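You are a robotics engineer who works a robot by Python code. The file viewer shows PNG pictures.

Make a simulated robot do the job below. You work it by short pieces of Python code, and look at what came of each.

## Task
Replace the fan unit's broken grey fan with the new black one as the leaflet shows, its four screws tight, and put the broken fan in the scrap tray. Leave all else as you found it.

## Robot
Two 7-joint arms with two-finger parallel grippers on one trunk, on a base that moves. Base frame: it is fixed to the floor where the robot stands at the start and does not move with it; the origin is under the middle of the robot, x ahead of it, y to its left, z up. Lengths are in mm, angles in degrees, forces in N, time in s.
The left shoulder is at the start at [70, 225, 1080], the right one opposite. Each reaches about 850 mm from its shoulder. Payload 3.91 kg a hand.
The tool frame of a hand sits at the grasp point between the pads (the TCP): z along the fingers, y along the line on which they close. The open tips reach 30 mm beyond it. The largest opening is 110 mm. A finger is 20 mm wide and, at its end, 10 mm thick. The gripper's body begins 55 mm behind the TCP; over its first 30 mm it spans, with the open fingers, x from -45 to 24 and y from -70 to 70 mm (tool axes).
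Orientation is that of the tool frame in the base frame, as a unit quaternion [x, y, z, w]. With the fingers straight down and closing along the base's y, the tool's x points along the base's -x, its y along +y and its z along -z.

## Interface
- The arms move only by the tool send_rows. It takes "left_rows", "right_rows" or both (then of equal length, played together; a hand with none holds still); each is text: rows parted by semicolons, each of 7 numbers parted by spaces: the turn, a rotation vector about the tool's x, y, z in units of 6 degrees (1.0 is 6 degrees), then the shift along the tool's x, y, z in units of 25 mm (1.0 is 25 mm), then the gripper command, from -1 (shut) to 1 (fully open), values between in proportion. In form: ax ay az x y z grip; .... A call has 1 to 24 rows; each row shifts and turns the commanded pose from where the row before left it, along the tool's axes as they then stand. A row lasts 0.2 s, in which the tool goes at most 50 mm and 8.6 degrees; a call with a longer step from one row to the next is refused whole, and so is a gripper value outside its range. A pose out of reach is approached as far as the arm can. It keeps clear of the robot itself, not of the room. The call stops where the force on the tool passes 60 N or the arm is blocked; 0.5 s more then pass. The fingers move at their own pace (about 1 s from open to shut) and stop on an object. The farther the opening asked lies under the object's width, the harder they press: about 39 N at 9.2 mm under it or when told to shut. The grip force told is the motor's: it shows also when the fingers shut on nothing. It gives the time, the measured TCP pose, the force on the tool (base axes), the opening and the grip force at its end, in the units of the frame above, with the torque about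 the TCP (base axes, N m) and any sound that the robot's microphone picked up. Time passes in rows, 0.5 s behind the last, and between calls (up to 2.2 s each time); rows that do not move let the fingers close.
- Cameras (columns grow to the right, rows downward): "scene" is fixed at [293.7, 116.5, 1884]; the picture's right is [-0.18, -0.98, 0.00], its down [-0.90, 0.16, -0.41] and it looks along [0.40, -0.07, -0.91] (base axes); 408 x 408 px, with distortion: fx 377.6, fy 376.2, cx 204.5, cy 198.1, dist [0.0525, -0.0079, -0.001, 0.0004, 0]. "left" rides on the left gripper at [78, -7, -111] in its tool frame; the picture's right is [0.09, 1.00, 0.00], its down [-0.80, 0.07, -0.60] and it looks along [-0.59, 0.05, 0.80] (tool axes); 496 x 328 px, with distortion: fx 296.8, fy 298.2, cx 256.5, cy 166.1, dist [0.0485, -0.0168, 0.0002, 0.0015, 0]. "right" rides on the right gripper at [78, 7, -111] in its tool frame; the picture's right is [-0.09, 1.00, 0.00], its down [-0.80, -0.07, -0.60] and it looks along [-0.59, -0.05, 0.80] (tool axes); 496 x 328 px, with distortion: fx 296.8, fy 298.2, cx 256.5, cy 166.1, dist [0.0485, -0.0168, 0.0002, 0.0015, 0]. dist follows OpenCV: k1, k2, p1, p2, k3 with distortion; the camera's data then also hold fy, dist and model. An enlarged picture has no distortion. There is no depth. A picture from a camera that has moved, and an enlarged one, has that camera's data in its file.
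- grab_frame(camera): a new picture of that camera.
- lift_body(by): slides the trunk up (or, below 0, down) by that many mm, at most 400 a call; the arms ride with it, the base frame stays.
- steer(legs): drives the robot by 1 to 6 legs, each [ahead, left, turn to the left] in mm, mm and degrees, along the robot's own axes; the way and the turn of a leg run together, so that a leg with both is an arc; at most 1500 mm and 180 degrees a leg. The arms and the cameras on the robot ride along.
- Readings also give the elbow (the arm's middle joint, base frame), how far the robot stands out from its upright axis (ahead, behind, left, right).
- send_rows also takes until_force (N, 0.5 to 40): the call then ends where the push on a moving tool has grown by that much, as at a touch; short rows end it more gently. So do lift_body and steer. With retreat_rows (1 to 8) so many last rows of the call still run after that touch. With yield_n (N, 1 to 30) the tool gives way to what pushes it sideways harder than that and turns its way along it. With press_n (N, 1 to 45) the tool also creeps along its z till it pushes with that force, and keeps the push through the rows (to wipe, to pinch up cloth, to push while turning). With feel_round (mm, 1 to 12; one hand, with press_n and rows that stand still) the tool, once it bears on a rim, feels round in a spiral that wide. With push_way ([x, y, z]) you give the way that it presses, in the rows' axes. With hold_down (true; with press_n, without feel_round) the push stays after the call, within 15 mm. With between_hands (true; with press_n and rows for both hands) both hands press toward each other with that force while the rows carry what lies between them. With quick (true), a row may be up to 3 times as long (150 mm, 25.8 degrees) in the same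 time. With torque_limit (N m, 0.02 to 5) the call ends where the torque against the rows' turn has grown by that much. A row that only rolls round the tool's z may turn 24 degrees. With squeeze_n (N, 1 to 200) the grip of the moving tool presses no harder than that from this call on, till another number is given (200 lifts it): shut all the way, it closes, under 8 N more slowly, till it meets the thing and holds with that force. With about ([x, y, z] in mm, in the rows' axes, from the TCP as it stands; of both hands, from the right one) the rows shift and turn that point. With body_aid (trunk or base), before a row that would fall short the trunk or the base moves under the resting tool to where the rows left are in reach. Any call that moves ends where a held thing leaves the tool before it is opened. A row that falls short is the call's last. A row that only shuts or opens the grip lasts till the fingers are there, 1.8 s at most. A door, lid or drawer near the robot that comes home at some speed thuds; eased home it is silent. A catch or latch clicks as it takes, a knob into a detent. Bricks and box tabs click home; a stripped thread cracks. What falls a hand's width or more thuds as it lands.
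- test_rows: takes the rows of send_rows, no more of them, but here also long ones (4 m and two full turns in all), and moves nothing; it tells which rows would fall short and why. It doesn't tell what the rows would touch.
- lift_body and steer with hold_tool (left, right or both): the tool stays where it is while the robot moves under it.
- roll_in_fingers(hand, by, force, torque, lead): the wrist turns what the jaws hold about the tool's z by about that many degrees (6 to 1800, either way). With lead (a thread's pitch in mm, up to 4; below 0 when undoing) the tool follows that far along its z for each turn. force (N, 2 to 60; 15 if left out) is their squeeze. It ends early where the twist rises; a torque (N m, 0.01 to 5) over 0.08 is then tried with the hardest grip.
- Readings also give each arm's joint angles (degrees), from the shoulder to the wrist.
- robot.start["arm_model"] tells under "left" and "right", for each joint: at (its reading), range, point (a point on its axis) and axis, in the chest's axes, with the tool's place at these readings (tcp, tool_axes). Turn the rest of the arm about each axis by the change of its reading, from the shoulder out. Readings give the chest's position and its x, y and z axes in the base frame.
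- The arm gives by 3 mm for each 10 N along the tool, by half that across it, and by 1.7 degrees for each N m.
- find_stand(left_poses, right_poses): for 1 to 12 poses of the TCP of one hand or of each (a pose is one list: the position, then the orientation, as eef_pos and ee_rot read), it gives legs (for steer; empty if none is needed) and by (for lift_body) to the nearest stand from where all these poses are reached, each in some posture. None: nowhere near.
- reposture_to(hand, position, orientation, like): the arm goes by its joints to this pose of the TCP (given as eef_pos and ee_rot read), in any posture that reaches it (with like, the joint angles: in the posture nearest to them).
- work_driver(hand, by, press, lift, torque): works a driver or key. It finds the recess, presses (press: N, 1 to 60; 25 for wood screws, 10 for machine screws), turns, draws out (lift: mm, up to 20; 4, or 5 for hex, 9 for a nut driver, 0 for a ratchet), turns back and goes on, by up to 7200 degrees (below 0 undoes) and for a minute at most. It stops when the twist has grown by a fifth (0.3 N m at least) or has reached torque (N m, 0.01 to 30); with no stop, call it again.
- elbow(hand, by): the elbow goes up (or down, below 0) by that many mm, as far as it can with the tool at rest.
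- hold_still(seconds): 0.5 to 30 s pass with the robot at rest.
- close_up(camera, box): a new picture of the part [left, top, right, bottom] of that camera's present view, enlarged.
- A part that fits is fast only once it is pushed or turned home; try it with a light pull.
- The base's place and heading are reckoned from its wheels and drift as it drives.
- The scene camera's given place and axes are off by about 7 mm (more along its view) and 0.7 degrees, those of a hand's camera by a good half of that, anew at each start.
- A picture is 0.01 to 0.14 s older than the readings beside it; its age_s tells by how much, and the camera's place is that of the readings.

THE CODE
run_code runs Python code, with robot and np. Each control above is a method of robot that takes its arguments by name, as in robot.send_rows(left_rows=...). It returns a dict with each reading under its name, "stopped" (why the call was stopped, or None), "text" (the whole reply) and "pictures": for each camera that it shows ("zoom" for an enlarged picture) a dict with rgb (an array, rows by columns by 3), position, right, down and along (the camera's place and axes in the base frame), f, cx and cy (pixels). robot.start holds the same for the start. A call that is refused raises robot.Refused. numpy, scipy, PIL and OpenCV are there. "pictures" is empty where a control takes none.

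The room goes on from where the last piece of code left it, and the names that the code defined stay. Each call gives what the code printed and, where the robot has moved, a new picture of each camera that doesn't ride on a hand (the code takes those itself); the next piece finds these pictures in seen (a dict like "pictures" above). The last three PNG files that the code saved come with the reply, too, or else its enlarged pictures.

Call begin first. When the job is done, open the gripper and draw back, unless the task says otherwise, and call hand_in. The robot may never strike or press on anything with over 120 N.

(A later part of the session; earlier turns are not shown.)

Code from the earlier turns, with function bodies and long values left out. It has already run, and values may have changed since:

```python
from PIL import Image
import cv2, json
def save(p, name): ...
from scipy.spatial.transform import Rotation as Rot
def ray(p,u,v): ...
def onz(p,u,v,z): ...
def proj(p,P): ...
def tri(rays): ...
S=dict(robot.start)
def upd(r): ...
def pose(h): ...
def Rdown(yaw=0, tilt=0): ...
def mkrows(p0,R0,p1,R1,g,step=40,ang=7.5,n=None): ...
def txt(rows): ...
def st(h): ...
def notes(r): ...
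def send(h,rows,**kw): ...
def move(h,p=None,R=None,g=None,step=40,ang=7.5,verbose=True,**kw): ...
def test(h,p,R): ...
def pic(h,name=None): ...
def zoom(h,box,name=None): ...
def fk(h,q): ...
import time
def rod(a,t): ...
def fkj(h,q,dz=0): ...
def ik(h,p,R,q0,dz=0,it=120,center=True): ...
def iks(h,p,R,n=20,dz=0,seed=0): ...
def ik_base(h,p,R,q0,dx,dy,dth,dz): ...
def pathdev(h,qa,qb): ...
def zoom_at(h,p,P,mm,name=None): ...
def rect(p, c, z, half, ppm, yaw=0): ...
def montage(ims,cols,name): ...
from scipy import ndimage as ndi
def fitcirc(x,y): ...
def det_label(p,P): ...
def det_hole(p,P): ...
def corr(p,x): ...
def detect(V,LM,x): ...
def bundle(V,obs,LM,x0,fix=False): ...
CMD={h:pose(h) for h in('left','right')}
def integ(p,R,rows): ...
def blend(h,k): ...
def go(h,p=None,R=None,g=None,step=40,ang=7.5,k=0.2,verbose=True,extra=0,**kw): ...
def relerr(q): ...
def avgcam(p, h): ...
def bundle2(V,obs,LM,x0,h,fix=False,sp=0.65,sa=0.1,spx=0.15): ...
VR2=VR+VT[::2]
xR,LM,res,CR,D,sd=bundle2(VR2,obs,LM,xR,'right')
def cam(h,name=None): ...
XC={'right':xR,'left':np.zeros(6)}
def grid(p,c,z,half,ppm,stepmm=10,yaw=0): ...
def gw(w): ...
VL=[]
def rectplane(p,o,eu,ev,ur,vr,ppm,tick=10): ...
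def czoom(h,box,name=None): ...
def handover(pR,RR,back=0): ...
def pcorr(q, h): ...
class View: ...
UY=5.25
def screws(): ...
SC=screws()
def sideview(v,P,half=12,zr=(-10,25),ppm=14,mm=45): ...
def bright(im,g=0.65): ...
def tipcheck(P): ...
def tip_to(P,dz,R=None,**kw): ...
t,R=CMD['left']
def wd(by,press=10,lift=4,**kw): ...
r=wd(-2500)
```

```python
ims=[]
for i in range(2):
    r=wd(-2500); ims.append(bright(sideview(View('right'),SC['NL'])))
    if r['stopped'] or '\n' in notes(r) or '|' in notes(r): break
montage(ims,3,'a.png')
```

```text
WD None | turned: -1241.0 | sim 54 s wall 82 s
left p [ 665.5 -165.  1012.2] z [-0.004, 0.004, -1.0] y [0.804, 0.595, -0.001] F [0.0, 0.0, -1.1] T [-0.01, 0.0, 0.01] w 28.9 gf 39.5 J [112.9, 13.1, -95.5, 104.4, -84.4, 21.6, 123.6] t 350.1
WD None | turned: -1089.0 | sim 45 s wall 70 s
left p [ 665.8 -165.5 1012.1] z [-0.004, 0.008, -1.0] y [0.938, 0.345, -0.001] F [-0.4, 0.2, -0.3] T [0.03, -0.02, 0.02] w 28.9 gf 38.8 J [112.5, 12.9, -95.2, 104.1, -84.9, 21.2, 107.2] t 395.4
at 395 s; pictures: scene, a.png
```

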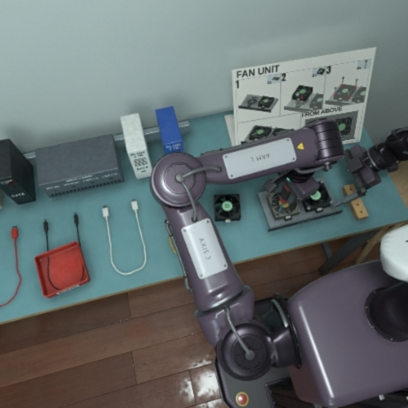

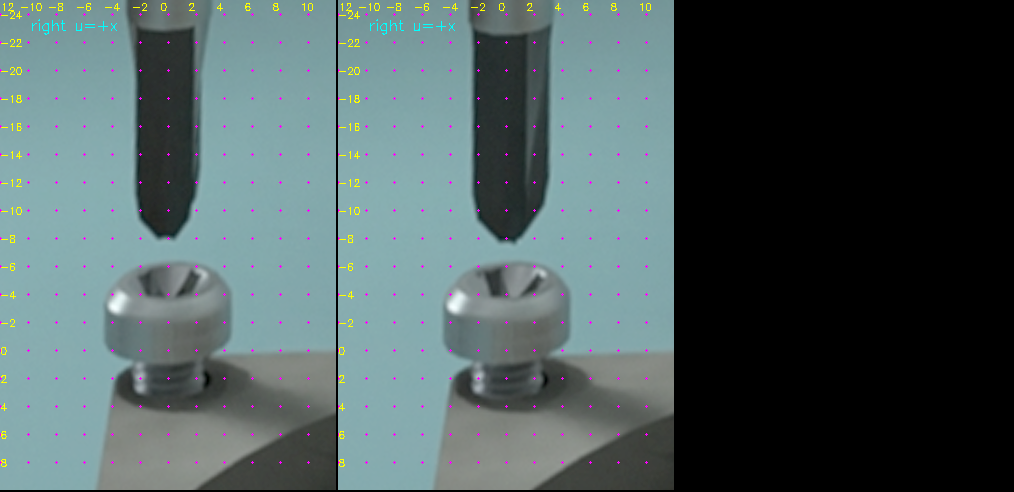

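```python
TIP=np.array([0.2,0,164.5])
def yawof(h):
    y=CMD[h][1].as_matrix()[:,1]; return (np.degrees(np.arctan2(-y[0],y[1])))%360
def left_ready(P,dz=7,yaw=184):
    t,R=CMD['left']; go('left',[t[0],t[1],max(t[2],1035)],verbose=False,step=15)
    if abs(S['left_joint angles'][6])>90: go('left',None,Rdown((yawof('left')+184)/2),verbose=False)
    tip_to(P,30,Rdown(yaw),verbose=False)
    if S['left_joint angles'][4]<-70:
        r=upd(robot.elbow(hand='left',by=25)); print('elbow',notes(r)); st('left')
    tip_to(P,dz+6,Rdown(yaw),verbose=False,k=0.3); tip_to(P,dz,Rdown(yaw),step=5,extra=1); st('left')
left_ready(SC['FL']); tipcheck(SC['FL'])
```

```text
go left at [ 735.4 -158.1 1011. ] err [-1.24 -0.07 -0.5 ] [-0.22 -0.24  0.24] F [-0.7, 0.5, -0.2] w 28.9 stopped None []
left p [ 735.4 -158.1 1011. ] z [0.004, -0.004, -1.0] y [0.074, -0.997, 0.004] F [-0.7, 0.5, -0.2] T [-0.04, -0.02, -0.02] w 28.9 gf 39.3 J [133.0, 3.6, -125.1, 95.6, -53.9, 39.3, 1.5] t 401.9
['G', 'N', 'B1', 'B2', 'B3'] [ 0.06 -0.05  0.13 -0.03  0.13  0.04] ['Y'] [ 0.29 -0.28 -0.07  0.04  0.04  0.01]
at 402 s; pictures: scene, a.png
```

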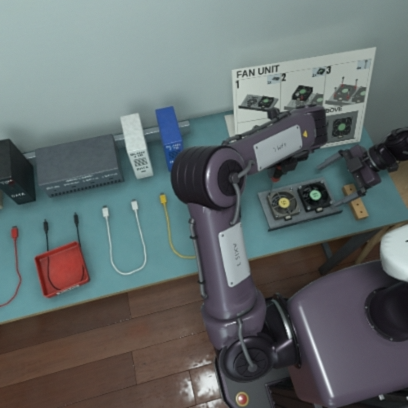

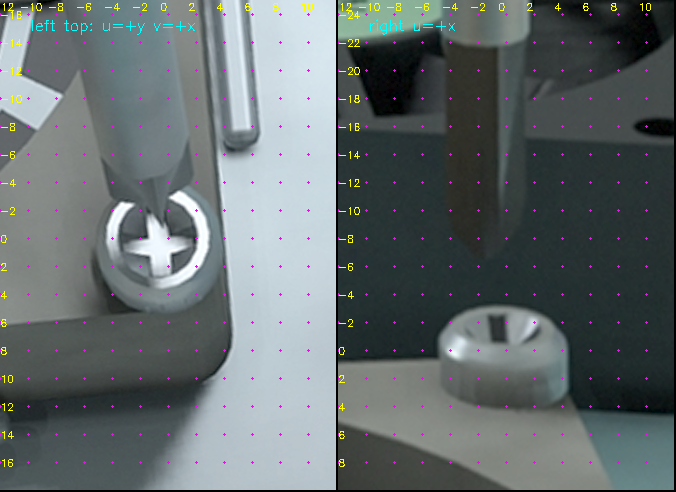

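```python
def undo(n,total=1950):
    done=0; ims=[]
    for i in range(4):
        r=wd(-(total-done)); done+=abs(r.get('turned',0) or 0); ims.append(bright(sideview(View('right'),SC[n])))
        if r['stopped'] or '|' in notes(r) or done>total-150: break
    montage(ims,4,'a.png'); print('total',done)
t,R=CMD['left']; go('left',t+[1.0,0,0],k=0)
undo('FL')
```

```text
go left at [ 736.6 -158.  1011.4] err [-0.79  0.05  0.  ] [-0.18 -0.19  0.19] F [-0.5, 0.3, -0.6] w 28.9 stopped None []
WD None | turned: -756.0 | sim 63 s wall 126 s
left p [ 735.8 -157.  1010. ] z [-0.001, 0.004, -1.0] y [0.557, 0.831, 0.003] F [0.0, 0.2, -0.3] T [-0.01, 0.0, 0.0] w 28.9 gf 39.2 J [111.8, 9.8, -99.7, 88.4, -84.9, 21.3, 129.8] t 465.7
WD None | turned: -1090.0 | sim 49 s wall 89 s
left p [ 736.7 -157.5 1011.3] z [-0.005, 0.003, -1.0] y [0.768, 0.641, -0.003] F [-0.2, -0.5, -1.7] T [-0.01, 0.0, 0.05] w 28.9 gf 39.1 J [112.3, 9.6, -100.0, 87.9, -84.9, 22.2, 113.1] t 514.6
total 1846.0
at 515 s; pictures: scene, a.png
```

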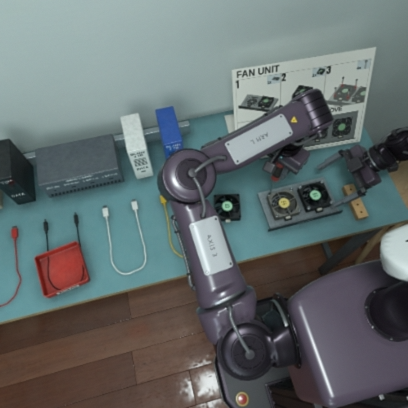

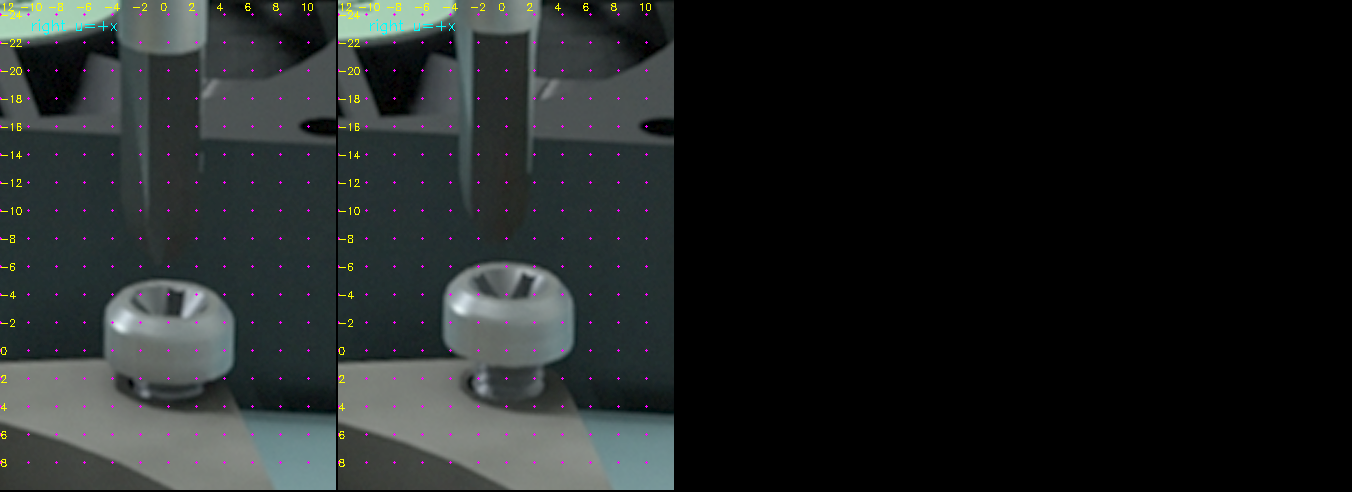

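```python
left_ready(SC['FR']+[0.5,0,0]); tipcheck(SC['FR'])
```

```text
go left at [ 744.  -228.9 1012.4] err [0.32 0.33 0.9 ] [-0.11 -0.    0.24] F [0.0, 0.1, -0.4] w 28.9 stopped None []
left p [ 744.  -228.9 1012.4] z [0.0, -0.002, -1.0] y [0.074, -0.997, 0.002] F [0.0, 0.1, -0.4] T [-0.01, 0.01, 0.02] w 28.9 gf 38.7 J [132.7, -9.1, -125.7, 84.6, -49.5, 45.2, 7.2] t 521.6
['Y', 'G', 'N', 'B1', 'B2', 'B3'] [-0.59 -0.29 -0.3  -0.01  0.06  0.11] ['Y'] [-0.   -0.46 -0.13  0.07 -0.    0.  ]
at 522 s; pictures: scene, a.png
```

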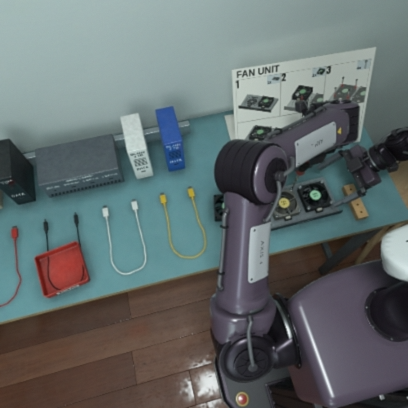

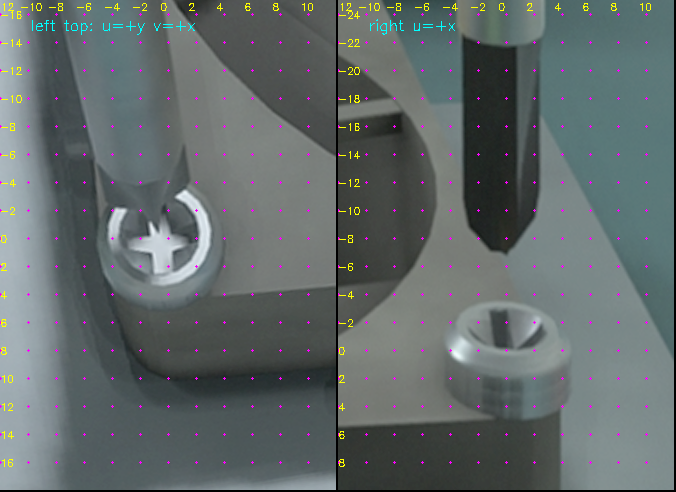

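```python
undo('FR')
import shutil; shutil.copy('a.png','b.png')
left_ready(SC['NR']+[0.5,0,0]); tipcheck(SC['NR'])
```

```text
WD None | turned: -575.0 | sim 57 s wall 81 s
left p [ 742.5 -228.9 1010.3] z [-0.002, 0.009, -1.0] y [0.545, 0.839, 0.007] F [0.2, 0.3, -1.4] T [0.0, 0.01, -0.02] w 28.9 gf 38.8 J [111.8, -4.1, -100.2, 74.7, -84.8, 23.9, 130.7] t 578.7
WD None | turned: -912.0 | sim 52 s wall 83 s
left p [ 742.4 -228.5 1010.8] z [-0.004, 0.006, -1.0] y [0.801, 0.599, 0.001] F [-0.2, 0.5, 0.0] T [0.0, -0.03, 0.0] w 28.9 gf 38.8 J [111.9, -3.9, -100.2, 74.7, -84.8, 24.0, 110.2] t 630.6
WD None | turned: -461.0 | sim 28 s wall 44 s
left p [ 744.3 -229.2 1009.1] z [0.01, 0.003, -1.0] y [0.484, -0.875, 0.003] F [-0.3, -1.0, -1.1] T [0.04, -0.03, 0.01] w 28.9 gf 39.2 J [121.3, -5.1, -111.9, 79.9, -70.9, 34.3, 19.7] t 658.9
total 1948.0
go left at [ 670.7 -235.  1011.9] err [-1.78  0.78  0.4 ] [-0.11 -0.    0.01] F [-0.7, 1.0, -0.4] w 28.9 stopped None []
left p [ 670.7 -235.  1011.9] z [0.0, -0.002, -1.0] y [0.07, -0.998, 0.002] F [-0.7, 1.0, -0.4] T [-0.02, -0.01, 0.0] w 28.9 gf 39.2 J [127.1, -1.8, -109.3, 96.6, -64.7, 34.3, 9.8] t 663.7
['B0', 'B1', 'B2', 'B3'] [ 0.39 -0.25  0.11  0.02  0.07 -0.03] ['Y'] [ 0.06 -0.44 -0.12  0.07  0.01  0.  ]
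at 664 s; pictures: scene, b.png, a.png
```

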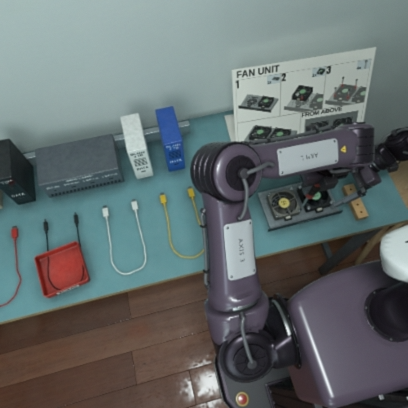

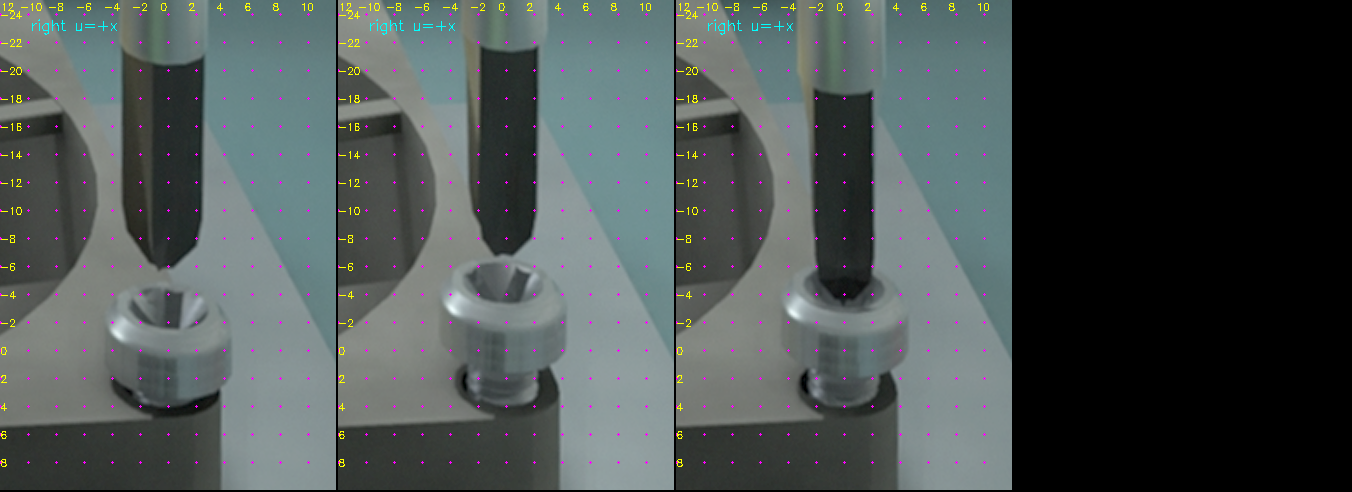

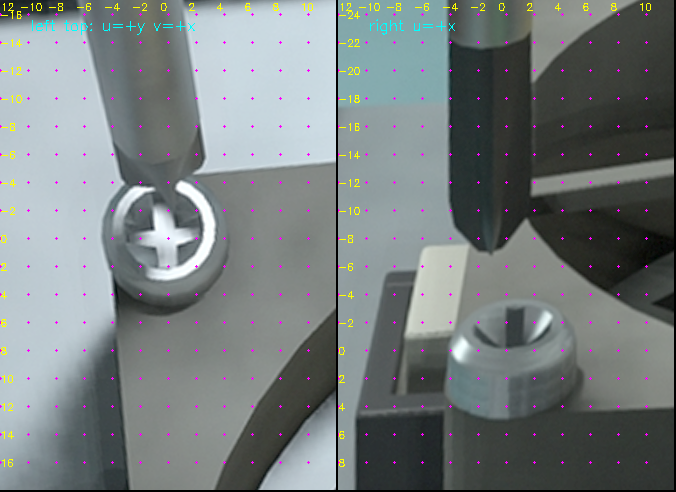

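```python
t,R=CMD['left']; go('left',t+[1.6,-0.4,0],k=0)
undo('NR')
```

```text
go left at [ 673.  -235.1 1011.6] err [-0.72  0.92  0.02] [-0.09 -0.    0.13] F [-0.5, 0.2, -1.9] w 28.9 stopped None []
WD None | turned: -745.0 | sim 65 s wall 96 s
left p [ 673.8 -236.  1011. ] z [-0.007, 0.008, -1.0] y [0.778, 0.628, -0.001] F [-1.0, 0.8, -1.1] T [0.02, 0.0, -0.02] w 28.9 gf 38.9 J [112.2, -0.5, -94.8, 91.2, -84.9, 22.3, 126.5] t 729.1
WD None | turned: -1090.0 | sim 46 s wall 71 s
left p [ 671.6 -233.5 1011.9] z [-0.004, 0.005, -1.0] y [0.919, 0.393, -0.002] F [-1.3, 0.7, 0.7] T [0.01, -0.01, 0.01] w 28.9 gf 38.9 J [112.5, -0.2, -94.6, 91.8, -84.9, 22.2, 111.1] t 775.3
total 1835.0
at 775 s; pictures: scene, a.png
```

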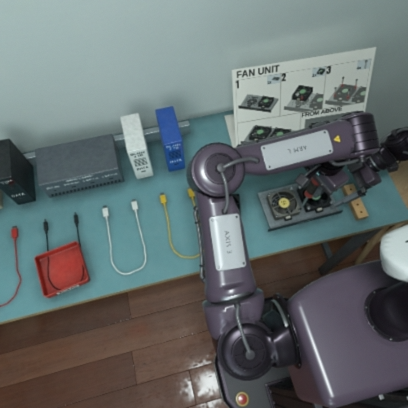

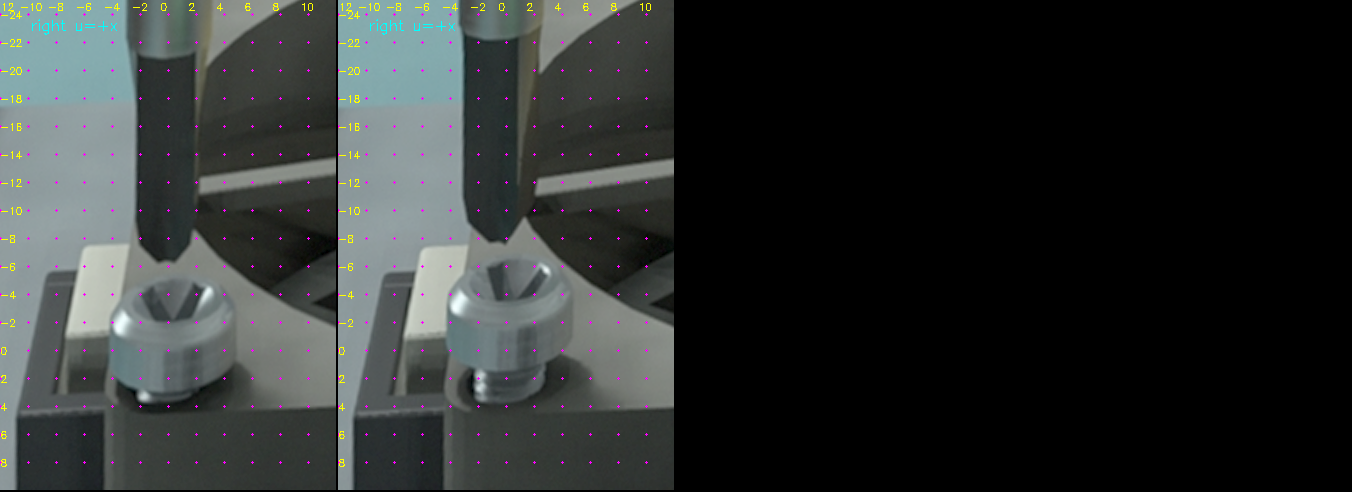

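```python
t,R=CMD['left']; go('left',[t[0],t[1],1060],step=15,verbose=False)
go('left',[690,-60,1070],Rdown(280),verbose=False)
LOBS=(np.array([670,50,1000.]),Rdown(274,-42))
print(test('left',*LOBS)); go('left',*LOBS,extra=1); st('left')
vl=View('left'); print(vl.used,vl.x); save(vl.c,'c.png')
go('right',[700,-330,960],Rdown(94,-10),verbose=False)
go('right',[720,-480,950],Rdown(184),extra=1); v=View('right'); print(v.used,v.x)
a=grid(v.c,[680,-480],798,110,3,20)
go('right',[640,-230,950],Rdown(60,0),extra=1); v=View('right'); print(v.used,v.x)
z=v.z([670,-200,825],90)
montage([a,bright(z['rgb'])],2,'a.png')
```

```text
every row is in reach
go left at [ 670.7   50.2 1000.3] err [0.7 0.2 0.3] [0.2  0.   0.52] F [-0.4, -0.4, -1.0] w 28.9 stopped None []
left p [ 670.7   50.2 1000.3] z [0.053, -0.664, -0.746] y [0.997, 0.079, 0.0] F [-0.4, -0.4, -1.0] T [0.08, 0.02, 0.01] w 28.9 gf 39.1 J [124.4, 77.0, -122.3, 118.7, -55.3, 36.8, 52.6] t 780.8
[] [0. 0. 0. 0. 0. 0.]
go right at [ 718.8 -478.6  950.2] err [-1.2  1.4  0.2] [-0.12  0.11 -0.1 ] F [0.7, 0.1, -0.8] w 109.6 stopped None []
['B0', 'B1', 'B2', 'B3'] [ 0.26  0.04 -0.57 -0.04  0.01  0.03]
go right at [ 640.3 -230.4  952. ] err [ 0.3 -0.4  2. ] [ 0.16 -0.04 -0.1 ] F [-0.5, 0.9, -0.3] w 109.6 stopped None []
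['Y', 'G'] [-0.33 -0.5  -0.26  0.14  0.   -0.16]
at 790 s; pictures: scene, c.png, a.png
```

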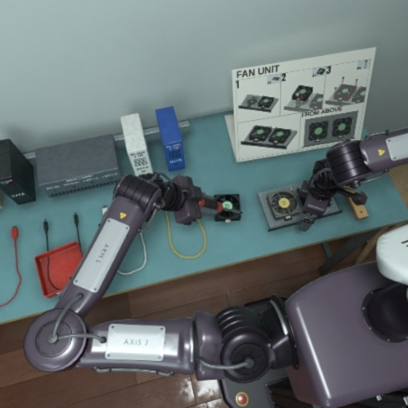

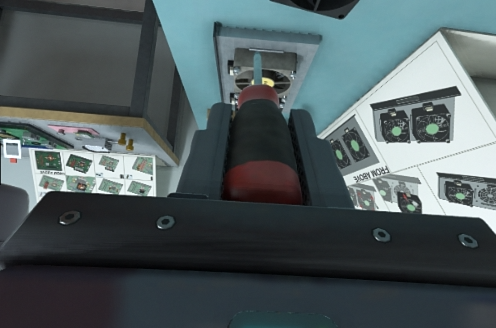

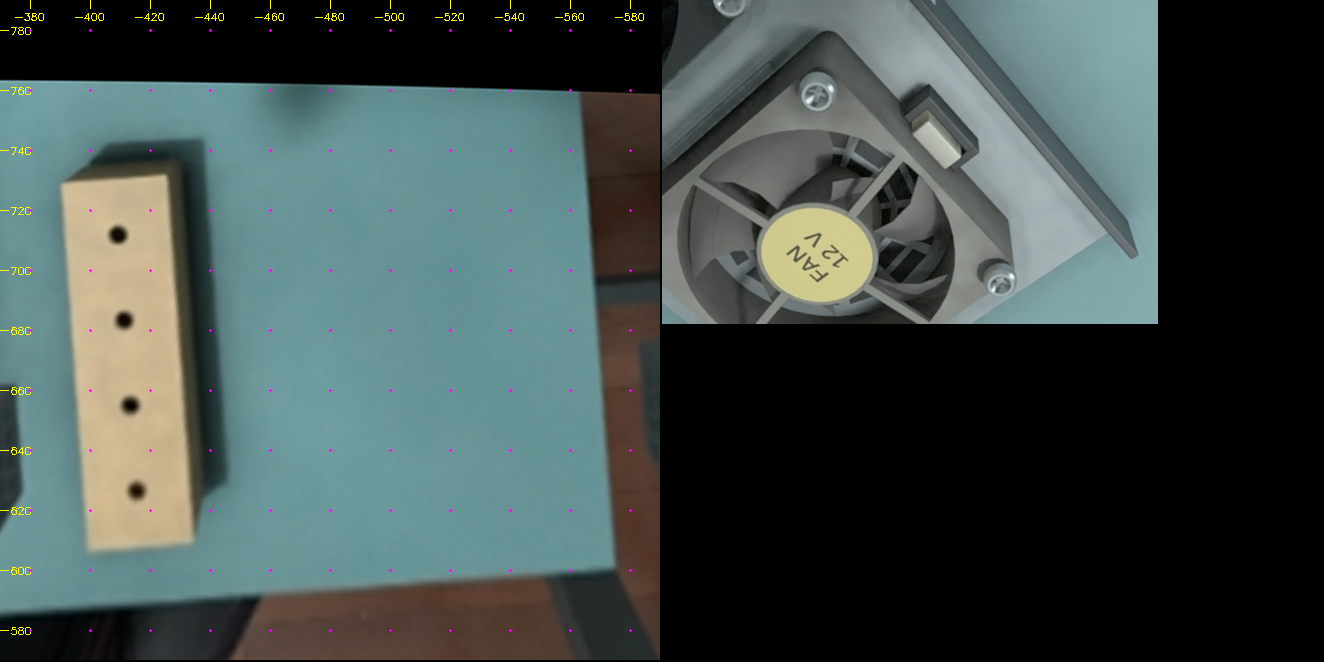

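```python
go('right',[690,-210,940],Rdown(140),verbose=False)
go('right',[704.5,-196.9,900],Rdown(180+UY),g=gw(89),verbose=False)
go('right',[704.5,-196.9,874],Rdown(180+UY),step=10,extra=1); st('right')
v=View('right'); print(v.used,v.x); save(v.c,'a.png')
def tcp_from_cam(v):
    # TCP pose implied by a (corrected) camera pose
    h=v.h; Rc=np.array([v.c['right'],v.c['down'],v.c['along']]).T
    Rt=Rc@CAMT[h][1].T; return v.c['position']-Rt@CAMT[h][0],Rot.from_matrix(Rt)
CAMT={}
for h,V in(('right',VR2),('left',VL)):
    ps=[];rs=[]
    for p in V:
        c=corr(p,XC[h]); t,R=p['tcp']; ps.append(R.inv().apply(c['position']-t)); rs.append(R.inv()*Rot.from_matrix(np.array([c['right'],c['down'],c['along']]).T))
    CAMT[h]=(np.mean(ps,0),Rot.concatenate(rs).mean().as_matrix()); print(h,CAMT[h][0])
print(tcp_from_cam(v)[0])
Image.fromarray(bright(rectplane(v.c,np.array([704.5,-196.9,838.]),Rdown(180+UY).apply([0,1,0]),Rdown(180+UY).apply([-1,0,0]),(-75,75),(-50,50),6))).save('b.png')
```

```text
go right at [ 703.1 -195.5  875. ] err [-1.4  1.4  1. ] [-0.22 -0.12  0.37] F [0.5, 0.2, -0.2] w 89.1 stopped None []
right p [ 703.1 -195.5  875. ] z [0.002, -0.004, -1.0] y [0.098, -0.995, 0.004] F [0.5, 0.2, -0.2] T [-0.01, 0.0, 0.01] w 89.1 gf 0.1 J [117.8, 11.4, -129.8, 106.6, -50.8, 16.9, 0.2] t 796.0
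['Y', 'G'] [ 0.38 -1.14  0.91  0.1  -0.1   0.47]
right [  77.86    4.64 -110.73]
left [  75.94  -10.05 -110.66]
[ 702.84 -196.25  873.35]
at 796 s; pictures: scene, a.png, b.png
```

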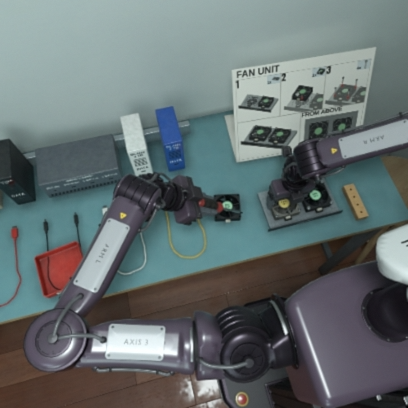

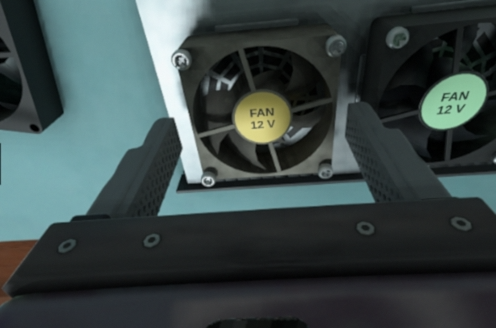

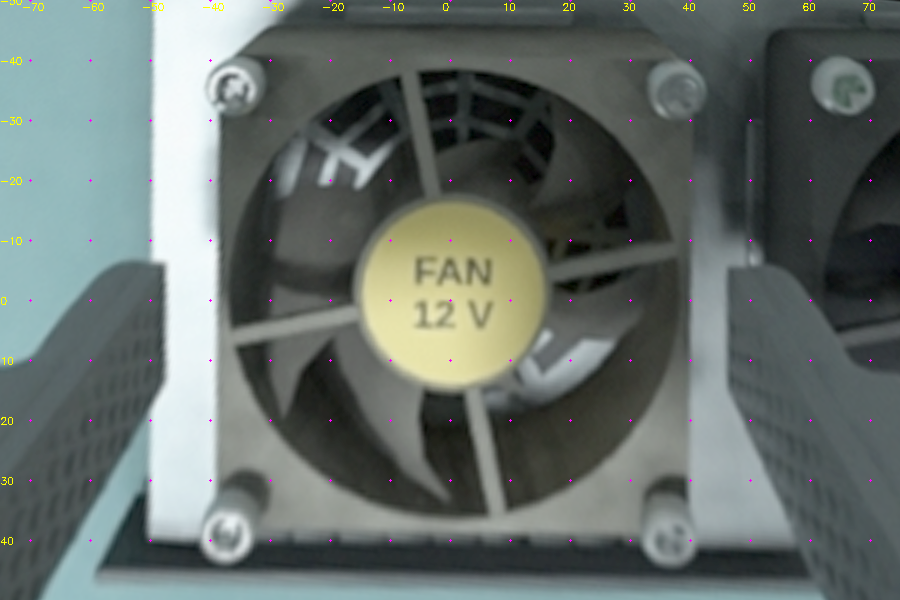

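```python
USE=['G','N','B0','B1','B2','B3']
t,R=CMD['right']; r=go('right',[t[0]+1.5,t[1]-0.5,851],step=4,until_force=3)
if not r['stopped']:
    go('right',g=-1,extra=1,squeeze_n=25); st('right')
    GOLD=CMD['right']
    t,R=CMD['right']; r=go('right',t+[0,0,9],step=1.5,until_force=6,extra=2); st('right')
    v=View('right'); print(v.used,v.x); save(v.c,'a.png')
    vl=View('left'); save(vl.z([690,-160,825],110),'b.png')
```

```text
go right at [ 703.6 -197.2  849.8] err [-2.12 -0.08 -1.2 ] [-0.29 -0.11  0.29] F [0.0, 0.7, 1.1] w 89.1 stopped None []
go right at [ 703.9 -196.9  850.3] err [-1.4   0.24 -0.46] [-0.23 -0.08  0.23] F [-0.5, 0.1, 1.4] w 79.4 stopped None []
right p [ 703.9 -196.9  850.3] z [0.002, -0.006, -1.0] y [0.098, -0.995, 0.006] F [-0.5, 0.1, 1.4] T [-0.1, -0.08, -0.04] w 79.4 gf 22.5 J [112.5, 12.0, -128.9, 104.3, -52.4, 13.4, -2.2] t 798.9
go right at [ 705.3 -195.7  860.7] err [0.28 1.39 1.03] [0.04 0.06 0.19] F [0.0, 0.1, -1.3] w 79.4 stopped None []
right p [ 705.3 -195.7  860.7] z [0.0, -0.002, -1.0] y [0.098, -0.995, 0.002] F [0.0, 0.1, -1.3] T [0.03, 0.02, 0.01] w 79.4 gf 22.6 J [113.6, 12.5, -128.2, 104.7, -53.1, 14.3, -2.2] t 800.7
['G'] [ 0.34 -0.18 -0.26  0.02  0.04 -0.01]
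at 801 s; pictures: scene, a.png, b.png
```

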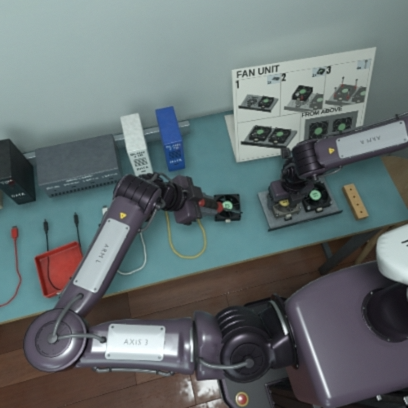

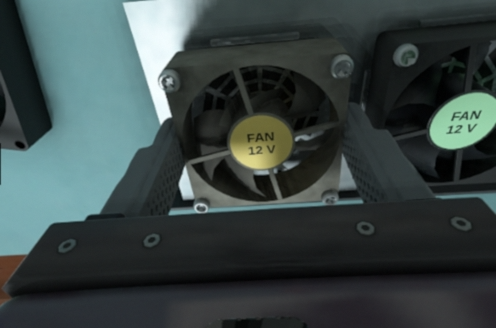

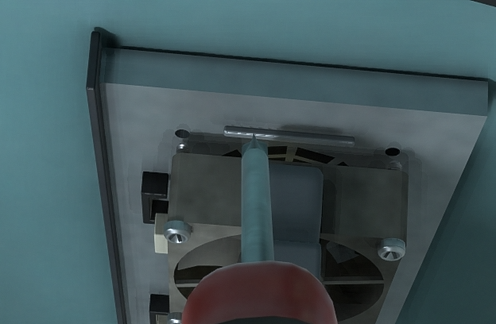

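```python
t,R=CMD['right']; go('right',[t[0],t[1],915],step=8)
go('right',[690,-500,915],Rdown(184),step=20); st('right')
go('right',[690,-500,850],step=10)
r=go('right',[690,-500,828],step=1.2,until_force=3); st('right')
v=View('right'); print(v.used,v.x); save(v.c,'a.png')
```

```text
go right at [ 704.7 -197.2  916.1] err [-0.37 -0.39  1.1 ] [0.03 0.05 0.15] F [0.9, 0.0, -0.9] w 79.4 stopped None []
go right at [ 686.3 -500.4  913.8] err [-3.7 -0.4 -1.2] [0.11 0.12 0.01] F [-0.1, -0.2, -0.6] w 79.4 stopped None []
right p [ 686.3 -500.4  913.8] z [-0.002, 0.002, -1.0] y [0.07, -0.998, -0.002] F [-0.1, -0.2, -0.6] T [0.01, 0.03, 0.0] w 79.4 gf 22.6 J [130.6, 72.3, -136.6, 117.9, -78.2, 6.7, -48.4] t 806.7
go right at [ 689.9 -501.4  847.7] err [-0.1 -1.4 -2.3] [0.09 0.09 0.01] F [-0.3, 0.2, -1.5] w 79.4 stopped None []
go right at [ 690.3 -500.3  837.7] err [ 0.3 -0.3  9.7] [0.07 0.08 0.01] F [0.2, -0.8, 0.0] w 79.4 stopped stopped in row 12 (right hand): the force on the tool changed by as much as was asked; the commanded pose now lies on the row's line, as far along as the tool got ["stopped in row 12 (right hand): the force on the tool changed by as much as was asked; the commanded pose now lies on the row's line, as far along as the tool got"]
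right p [ 690.3 -500.3  837.7] z [-0.002, 0.002, -1.0] y [0.07, -0.998, -0.002] F [0.2, -0.8, 0.0] T [-0.04, 0.01, -0.01] w 79.4 gf 22.2 J [109.2, 71.9, -127.4, 113.0, -70.1, -1.9, -51.0] t 811.5
['B0', 'B1'] [-0.51  0.56 -0.32 -0.07 -0.07  0.01]
at 811 s; pictures: scene, a.png
```

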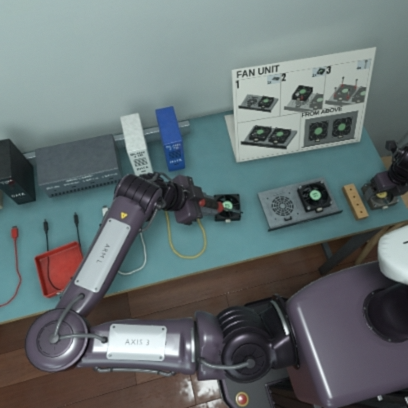

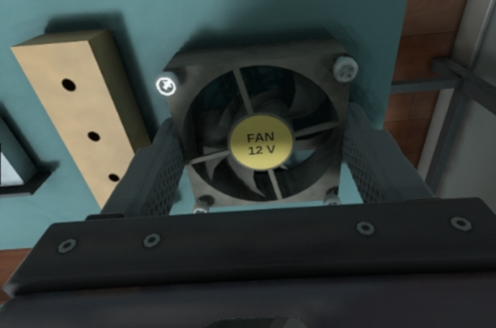

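```python
go('right',g=gw(92),extra=1)
t,R=CMD['right']; go('right',[t[0],t[1],930],step=15)
go('right',[730,-230,930],Rdown(185,8),g=1,extra=1)
v=View('right'); print(v.used,v.x); z=v.z([700,-197,812],110)
Ru=Rot.from_euler('z',UY,degrees=True); EU=Ru.apply([0,-1,0]); EV=Ru.apply([-1,0,0]); C0=np.array([704.5,-196.9,812.5])
a=rectplane(z,C0,EU,EV,(-60,60),(-55,65),7); seat1=z
go('right',[705,-275,925],Rdown(95,0),extra=1)
v=View('right'); print(v.used,v.x); z=v.z([700,-197,812],130); seat2=z
b=rectplane(z,C0,EU,EV,(-60,60),(-55,65),7)
montage([a,b],2,'a.png')
```

```text
go right at [ 690.3 -500.1  838.1] err [0.  0.2 0.4] [0. 0. 0.] F [-0.2, 0.0, 0.6] w 92.3 stopped None []
go right at [ 691.9 -500.9  929.2] err [ 1.6  -0.64 -0.8 ] [0. 0. 0.] F [-1.2, -0.7, 1.0] w 92.3 stopped None []
go right at [ 728.1 -231.4  928.6] err [-1.9 -1.4 -1.4] [-0.22 -0.04 -0.19] F [-0.1, -1.1, 0.8] w 110.1 stopped None []
['B2'] [-0.08  0.13  0.06 -0.02 -0.02  0.01]
go right at [ 705.7 -274.   926. ] err [0.7 1.  1. ] [-0.15 -0.33 -0.06] F [-0.1, -0.1, -0.3] w 110.1 stopped None []
['G'] [ 0.02 -0.42 -0.16  0.05  0.    0.  ]
at 820 s; pictures: scene, a.png
```

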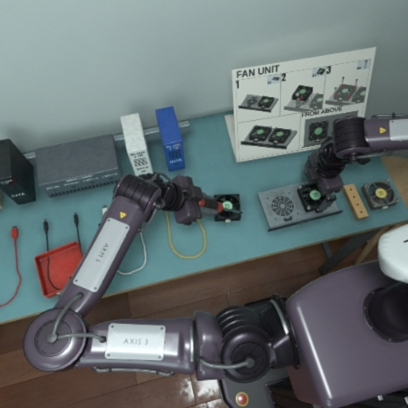

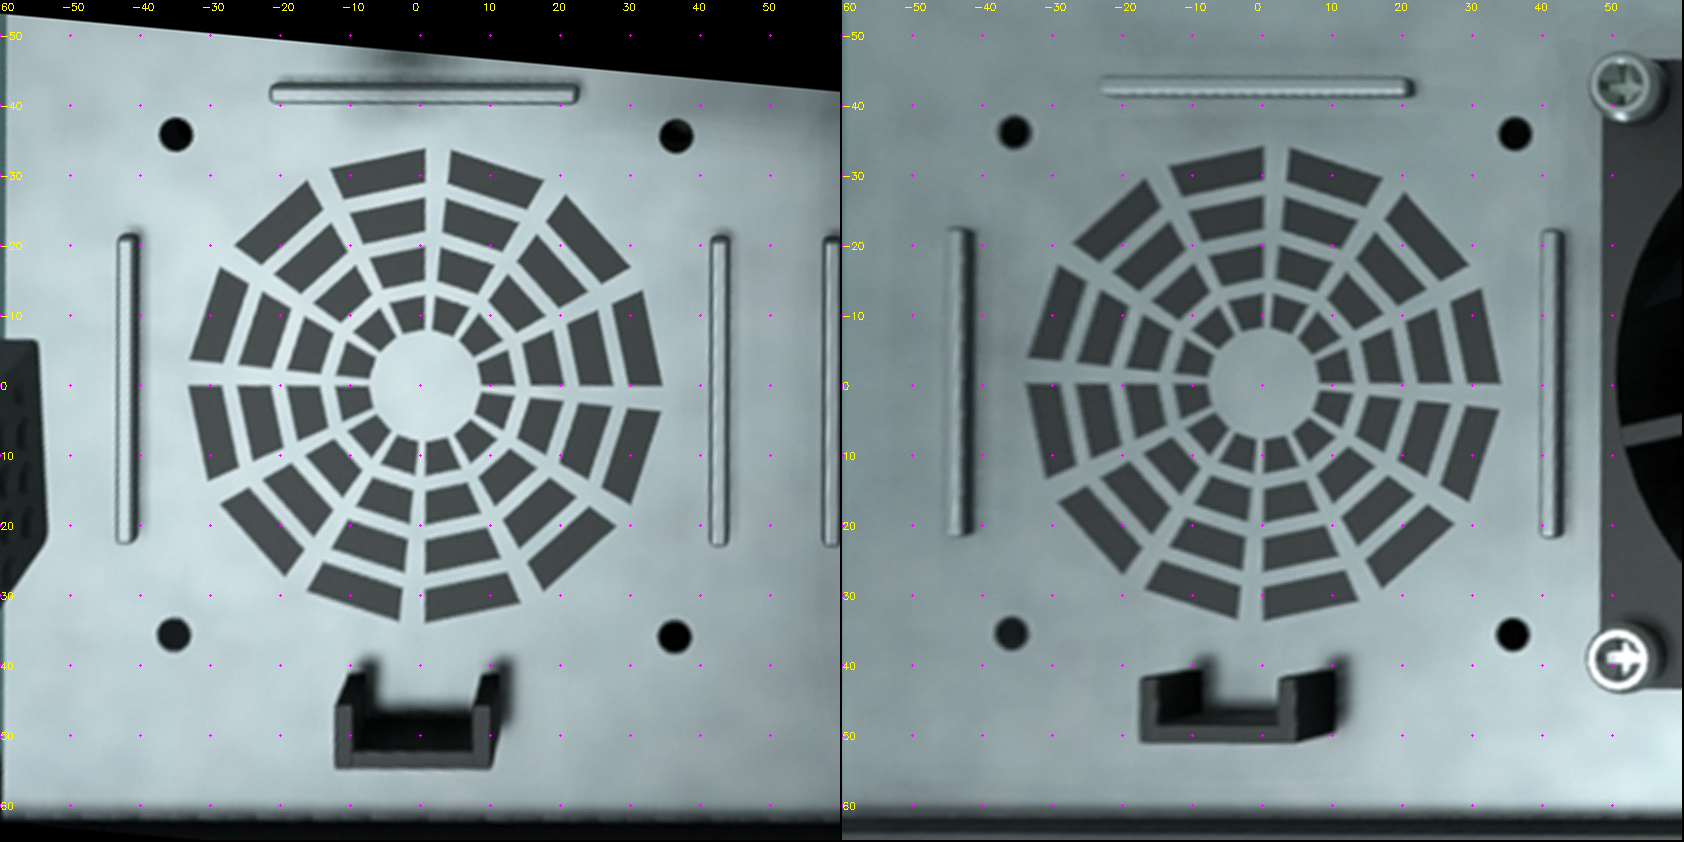

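```python
LPARK=(np.array([730,180,1060.]),Rdown(250,-15))
print(test('left',*LPARK)); go('left',*LPARK); st('left')
print(test('right',[750,-35,920],Rdown(174,8)))
go('right',[750,-35,920],Rdown(174,8),extra=1); st('right')
v=View('right'); print(v.used,v.x); z=v.z(LM['N'],110); nf1=z
def fanview(z,c,yaw,ppm=7):
    Ru=Rot.from_euler('z',yaw,degrees=True); return bright(rectplane(z,np.array(c,float),Ru.apply([0,-1,0]),Ru.apply([-1,0,0]),(-50,50),(-50,55),ppm),0.55)
Image.fromarray(fanview(z,LM['N'],-10,9)).save('a.png')
```

```text
every row is in reach
go left at [ 731.9  178.7 1061.3] err [ 1.9 -1.3  1.3] [0.   0.03 0.29] F [0.3, -0.1, -0.6] w 28.9 stopped None []
left p [ 731.9  178.7 1061.3] z [-0.088, -0.244, -0.966] y [0.941, -0.337, -0.001] F [0.3, -0.1, -0.6] T [-0.01, 0.03, 0.01] w 28.9 gf 39.1 J [138.0, 49.2, -136.5, 87.8, -83.1, 44.1, 4.5] t 821.7
every row is in reach
go right at [753.4 -34.6 921.3] err [3.4 0.4 1.3] [-0.03 -0.27 -0.32] F [-0.2, -1.1, -0.6] w 110.1 stopped None []
right p [753.4 -34.6 921.3] z [0.143, -0.016, -0.99] y [-0.11, -0.994, 0.0] F [-0.2, -1.1, -0.6] T [0.0, 0.03, 0.0] w 110.1 gf 0.0 J [113.9, -14.3, -120.6, 74.7, -61.4, 23.3, 11.1] t 824.6
['N'] [ 0.73  0.37  0.04 -0.04  0.09  0.01]
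at 825 s; pictures: scene, a.png
```

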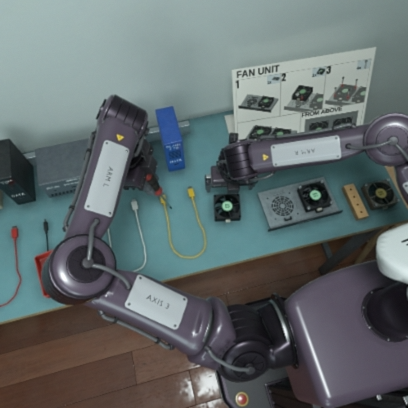

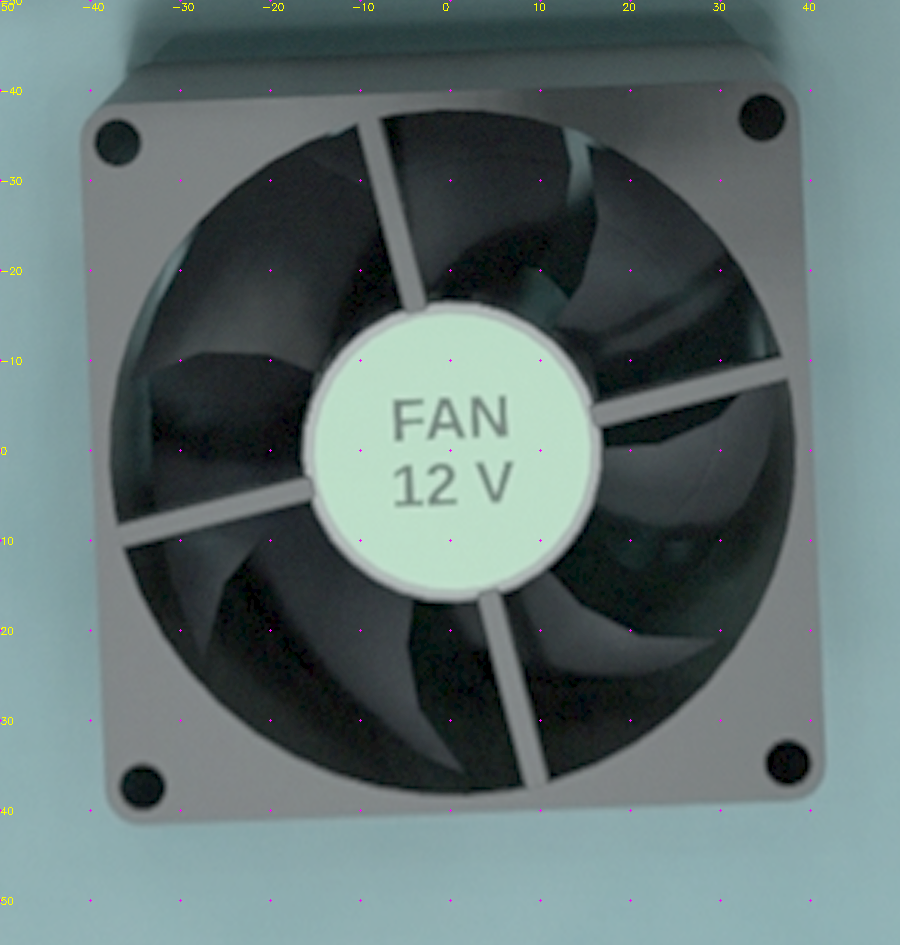

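```python
NY=-7.8
go('right',[730,-29,880],Rdown(180+NY),g=gw(94),step=20)
go('right',[730,-29,862],step=6,extra=1)
v=View('right'); t,R=tcp_from_cam(v); print(v.used,v.x,t)
e=np.array([730,-29.0])-t[:2]; print(e)
c=CMD['right'][0]; r=go('right',[c[0]+e[0]*.7,c[1]+e[1]*.7,837],step=4,until_force=3,k=0)
if not r['stopped']:
    go('right',g=-1,extra=1,squeeze_n=30); st('right')
    t,R=CMD['right']; go('right',[t[0],t[1],905],step=10); st('right')
    c=cam('right','a.png')
```

```text
go right at [731.8 -30.5 882.7] err [ 1.8 -1.5  2.7] [ 0.23 -0.02  0.  ] F [0.1, 0.3, 0.1] w 94.1 stopped None []
go right at [730.8 -28.3 862.8] err [0.8 0.7 0.8] [ 0.18 -0.01  0.  ] F [0.0, -0.3, 0.4] w 94.1 stopped None []
['N'] [ 1.2   0.34  0.04 -0.03  0.1   0.02] [730.38 -29.76 862.69]
[-0.38  0.76]
go right at [728.9 -27.6 836.2] err [-0.99  0.73 -0.8 ] [ 0.15 -0.01  0.  ] F [0.0, -0.1, 0.8] w 94.1 stopped None []
go right at [728.7 -27.7 836.4] err [-1.19  0.63 -0.6 ] [0.15 0.1  0.12] F [0.9, 0.1, 0.8] w 79.1 stopped None []
right p [728.7 -27.7 836.4] z [-0.002, 0.004, -1.0] y [-0.134, -0.991, -0.004] F [0.9, 0.1, 0.8] T [0.02, -0.03, -0.02] w 79.1 gf 26.3 J [99.1, -15.8, -120.6, 66.2, -62.0, 20.8, 6.9] t 830.1
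go right at [729.8 -26.1 905.4] err [0.15 2.1  0.4 ] [ 0.01  0.09 -0.13] F [-0.7, -0.4, -0.8] w 79.1 stopped None []
right p [729.8 -26.1 905.4] z [-0.002, 0.002, -1.0] y [-0.138, -0.99, -0.002] F [-0.7, -0.4, -0.8] T [0.01, 0.0, 0.0] w 79.1 gf 25.9 J [106.6, -13.6, -115.1, 69.9, -67.5, 24.8, 6.9] t 832.0
at 832 s; pictures: scene, a.png
```

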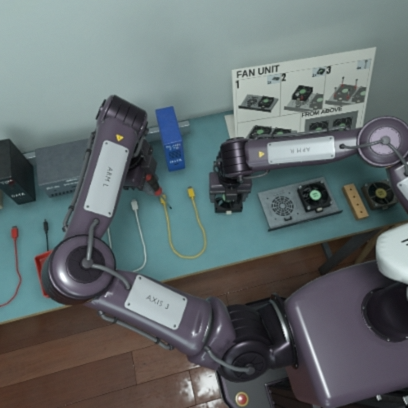

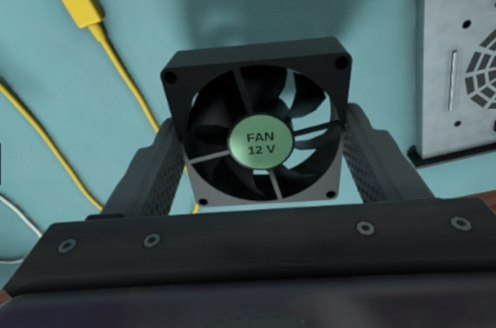

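```python
UY=5.1; Ru=Rot.from_euler('z',UY,degrees=True); EU=Ru.apply([0,-1,0]); EV=Ru.apply([-1,0,0]); C0=np.array([704.7,-197.2,812.5])
def det_dark(z,P,rmin=1.8,rmax=3.2,half=5.5,show=None):
    im,X,Y=rect(z,P,P[2],half,14); g=cv2.GaussianBlur(im.astype('f4').mean(2),(0,0),1.2); n=g.shape[0]
    best=None; th=np.linspace(0,2*np.pi,48,endpoint=False); c,s=np.cos(th),np.sin(th)
    def score(x):
        a=ndi.map_coordinates(g,[x[1]+(x[2]+3)*s,x[0]+(x[2]+3)*c],order=1,mode='nearest'); b=ndi.map_coordinates(g,[x[1]+(x[2]-3)*s,x[0]+(x[2]-3)*c],order=1,mode='nearest')
        return -np.mean(np.sqrt(np.clip((a-b)/(a+b+10),0,None)))
    from scipy.optimize import minimize
    cand=[(score([u,v,r]),u,v,r) for u in np.arange(n/2-35,n/2+36,3.5) for v in np.arange(n/2-35,n/2+36,3.5) for r in (2.3*14,2.6*14)]
    x=minimize(score,min(cand)[1:],method='Nelder-Mead',options=dict(xatol=.05,fatol=1e-5)).x
    if show is not None:
        im=bright(im,.5).copy(); cv2.circle(im,(int(x[0]*16),int(x[1]*16)),int(x[2]*16),(255,0,0),1,cv2.LINE_AA,4); show.append(im)
    return np.array([ndi.map_coordinates(X,[[x[1]],[x[0]]],order=1)[0],ndi.map_coordinates(Y,[[x[1]],[x[0]]],order=1)[0],P[2]]),x[2]/14,-score(x)
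go('right',[704.7,-197.2,905],Rdown(180+UY),step=20); go('right',[704.7,-197.2,890],step=6,extra=1)
USE=['G','B0','B1','B2','B3']
v=View('right'); t,R=tcp_from_cam(v); print(v.used,v.x,t); save(v.c,'b.png')
OFFS=dict(NL=(-1,1),FL=(1,1),FR=(1,-1),NR=(-1,-1))
sh=[];FH={};PH={}
for n,(a,b) in OFFS.items():
    P=t+Ru.apply([a*35.75,b*35.75,-13]); z=v.z(P,12); q,r_,s_=det_dark(z,P,show=sh); FH[n]=ray(z,*proj(z,q)); print(n,q,r_,s_)
for n in('FL','FR'):
    a,b=OFFS[n]; P=C0+Ru.apply([a*35.75,b*35.75,0]); z=v.z(P,12); q,r_,s_=det_dark(z,P,show=sh); PH[n]=ray(z,*proj(z,q)); print('plate',n,q,q-P,r_,s_)
montage(sh,6,'a.png')
```

```text
go right at [ 704.1 -199.8  904.9] err [-0.6 -2.6 -0.1] [-0.11 -0.12 -0.17] F [0.1, -0.1, -0.3] w 79.1 stopped None []
go right at [ 704.5 -197.3  889.2] err [-0.2 -0.1 -0.8] [-0.2  -0.1  -0.14] F [0.6, 0.3, -1.8] w 79.1 stopped None []
['G'] [ 0.6   0.62 -0.21 -0.05  0.06  0.05] [ 704.18 -197.45  890.14]
NL [ 666.   -164.92  877.14] 2.65714247882902 0.8896997
FL [ 737.35 -158.6   877.14] 2.6193459366903764 0.42955694
FR [ 743.37 -230.01  877.14] 2.703015301699381 0.45292684
NR [ 671.69 -236.3   877.14] 2.6927297696582277 0.8383681
plate FL [ 736.76 -158.5   812.5 ] [-0.37 -0.08  0.  ] 2.4665462048415074 0.8734849
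plate FR [ 743.2 -229.8  812.5] [-0.29 -0.17  0.  ] 2.4957093285744074 0.74666405
at 835 s; pictures: scene, b.png, a.png
```

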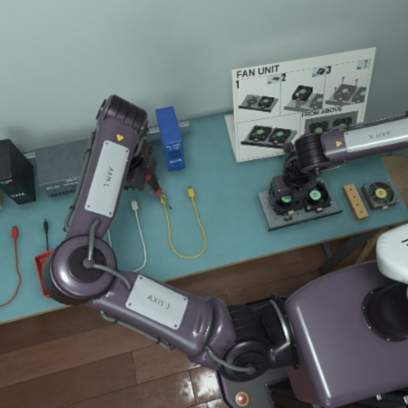

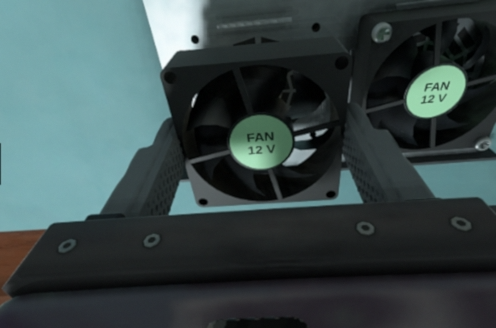

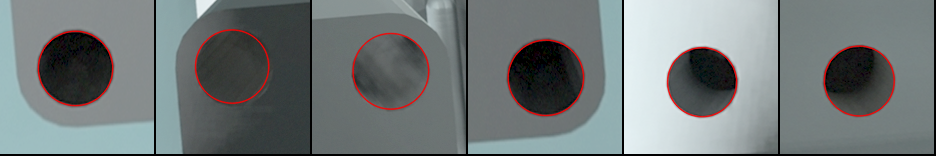

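```python
def camM(c): return np.array([c['right'],c['down'],c['along']]).T
FW={n:o+d*(877.14-o[2])/d[2] for n,(o,d) in FH.items()}
FC={n:camM(v.c).T@(P-v.c['position']) for n,P in FW.items()}
def fan_now(v):
    W={n:v.c['position']+camM(v.c)@q for n,q in FC.items()}; c=np.mean(list(W.values()),0)
    d=(W['FL']+W['FR']-W['NL']-W['NR']); e=(W['FL']+W['NL']-W['FR']-W['NR'])
    return c,(np.degrees(np.arctan2(d[1],d[0]))+np.degrees(np.arctan2(-e[0],e[1])))/2
def ribview(v):
    P=C0+Ru.apply([42,0,2.5]); z=v.z(P,70); return bright(rectplane(z,C0+[0,0,2.5],EU,EV,(-45,45),(-54,-30),14,2))
ims=[ribview(v)]; print(fan_now(v))
t,R=CMD['right']; go('right',[t[0]-0.3,t[1]+0.1,866],Rot.from_euler('z',0.25,degrees=True)*R,step=4,k=0,until_force=3)
v=View('right'); print(v.used,v.x,fan_now(v)); ims.append(ribview(v)); montage(ims,1,'a.png')
```

```text
(array([ 704.6 , -197.47,  877.14]), np.float64(4.859747079455342))
go right at [ 705.2 -197.3  866.6] err [ 0.84 -0.18  0.6 ] [-0.29  0.14 -0.02] F [-0.2, -0.2, -0.7] w 79.1 stopped None []
['G'] [ 0.24  0.21 -0.12 -0.01  0.03  0.01] (array([ 705.34, -197.68,  853.74]), np.float64(5.1019514016048975))
at 837 s; pictures: scene, a.png
```

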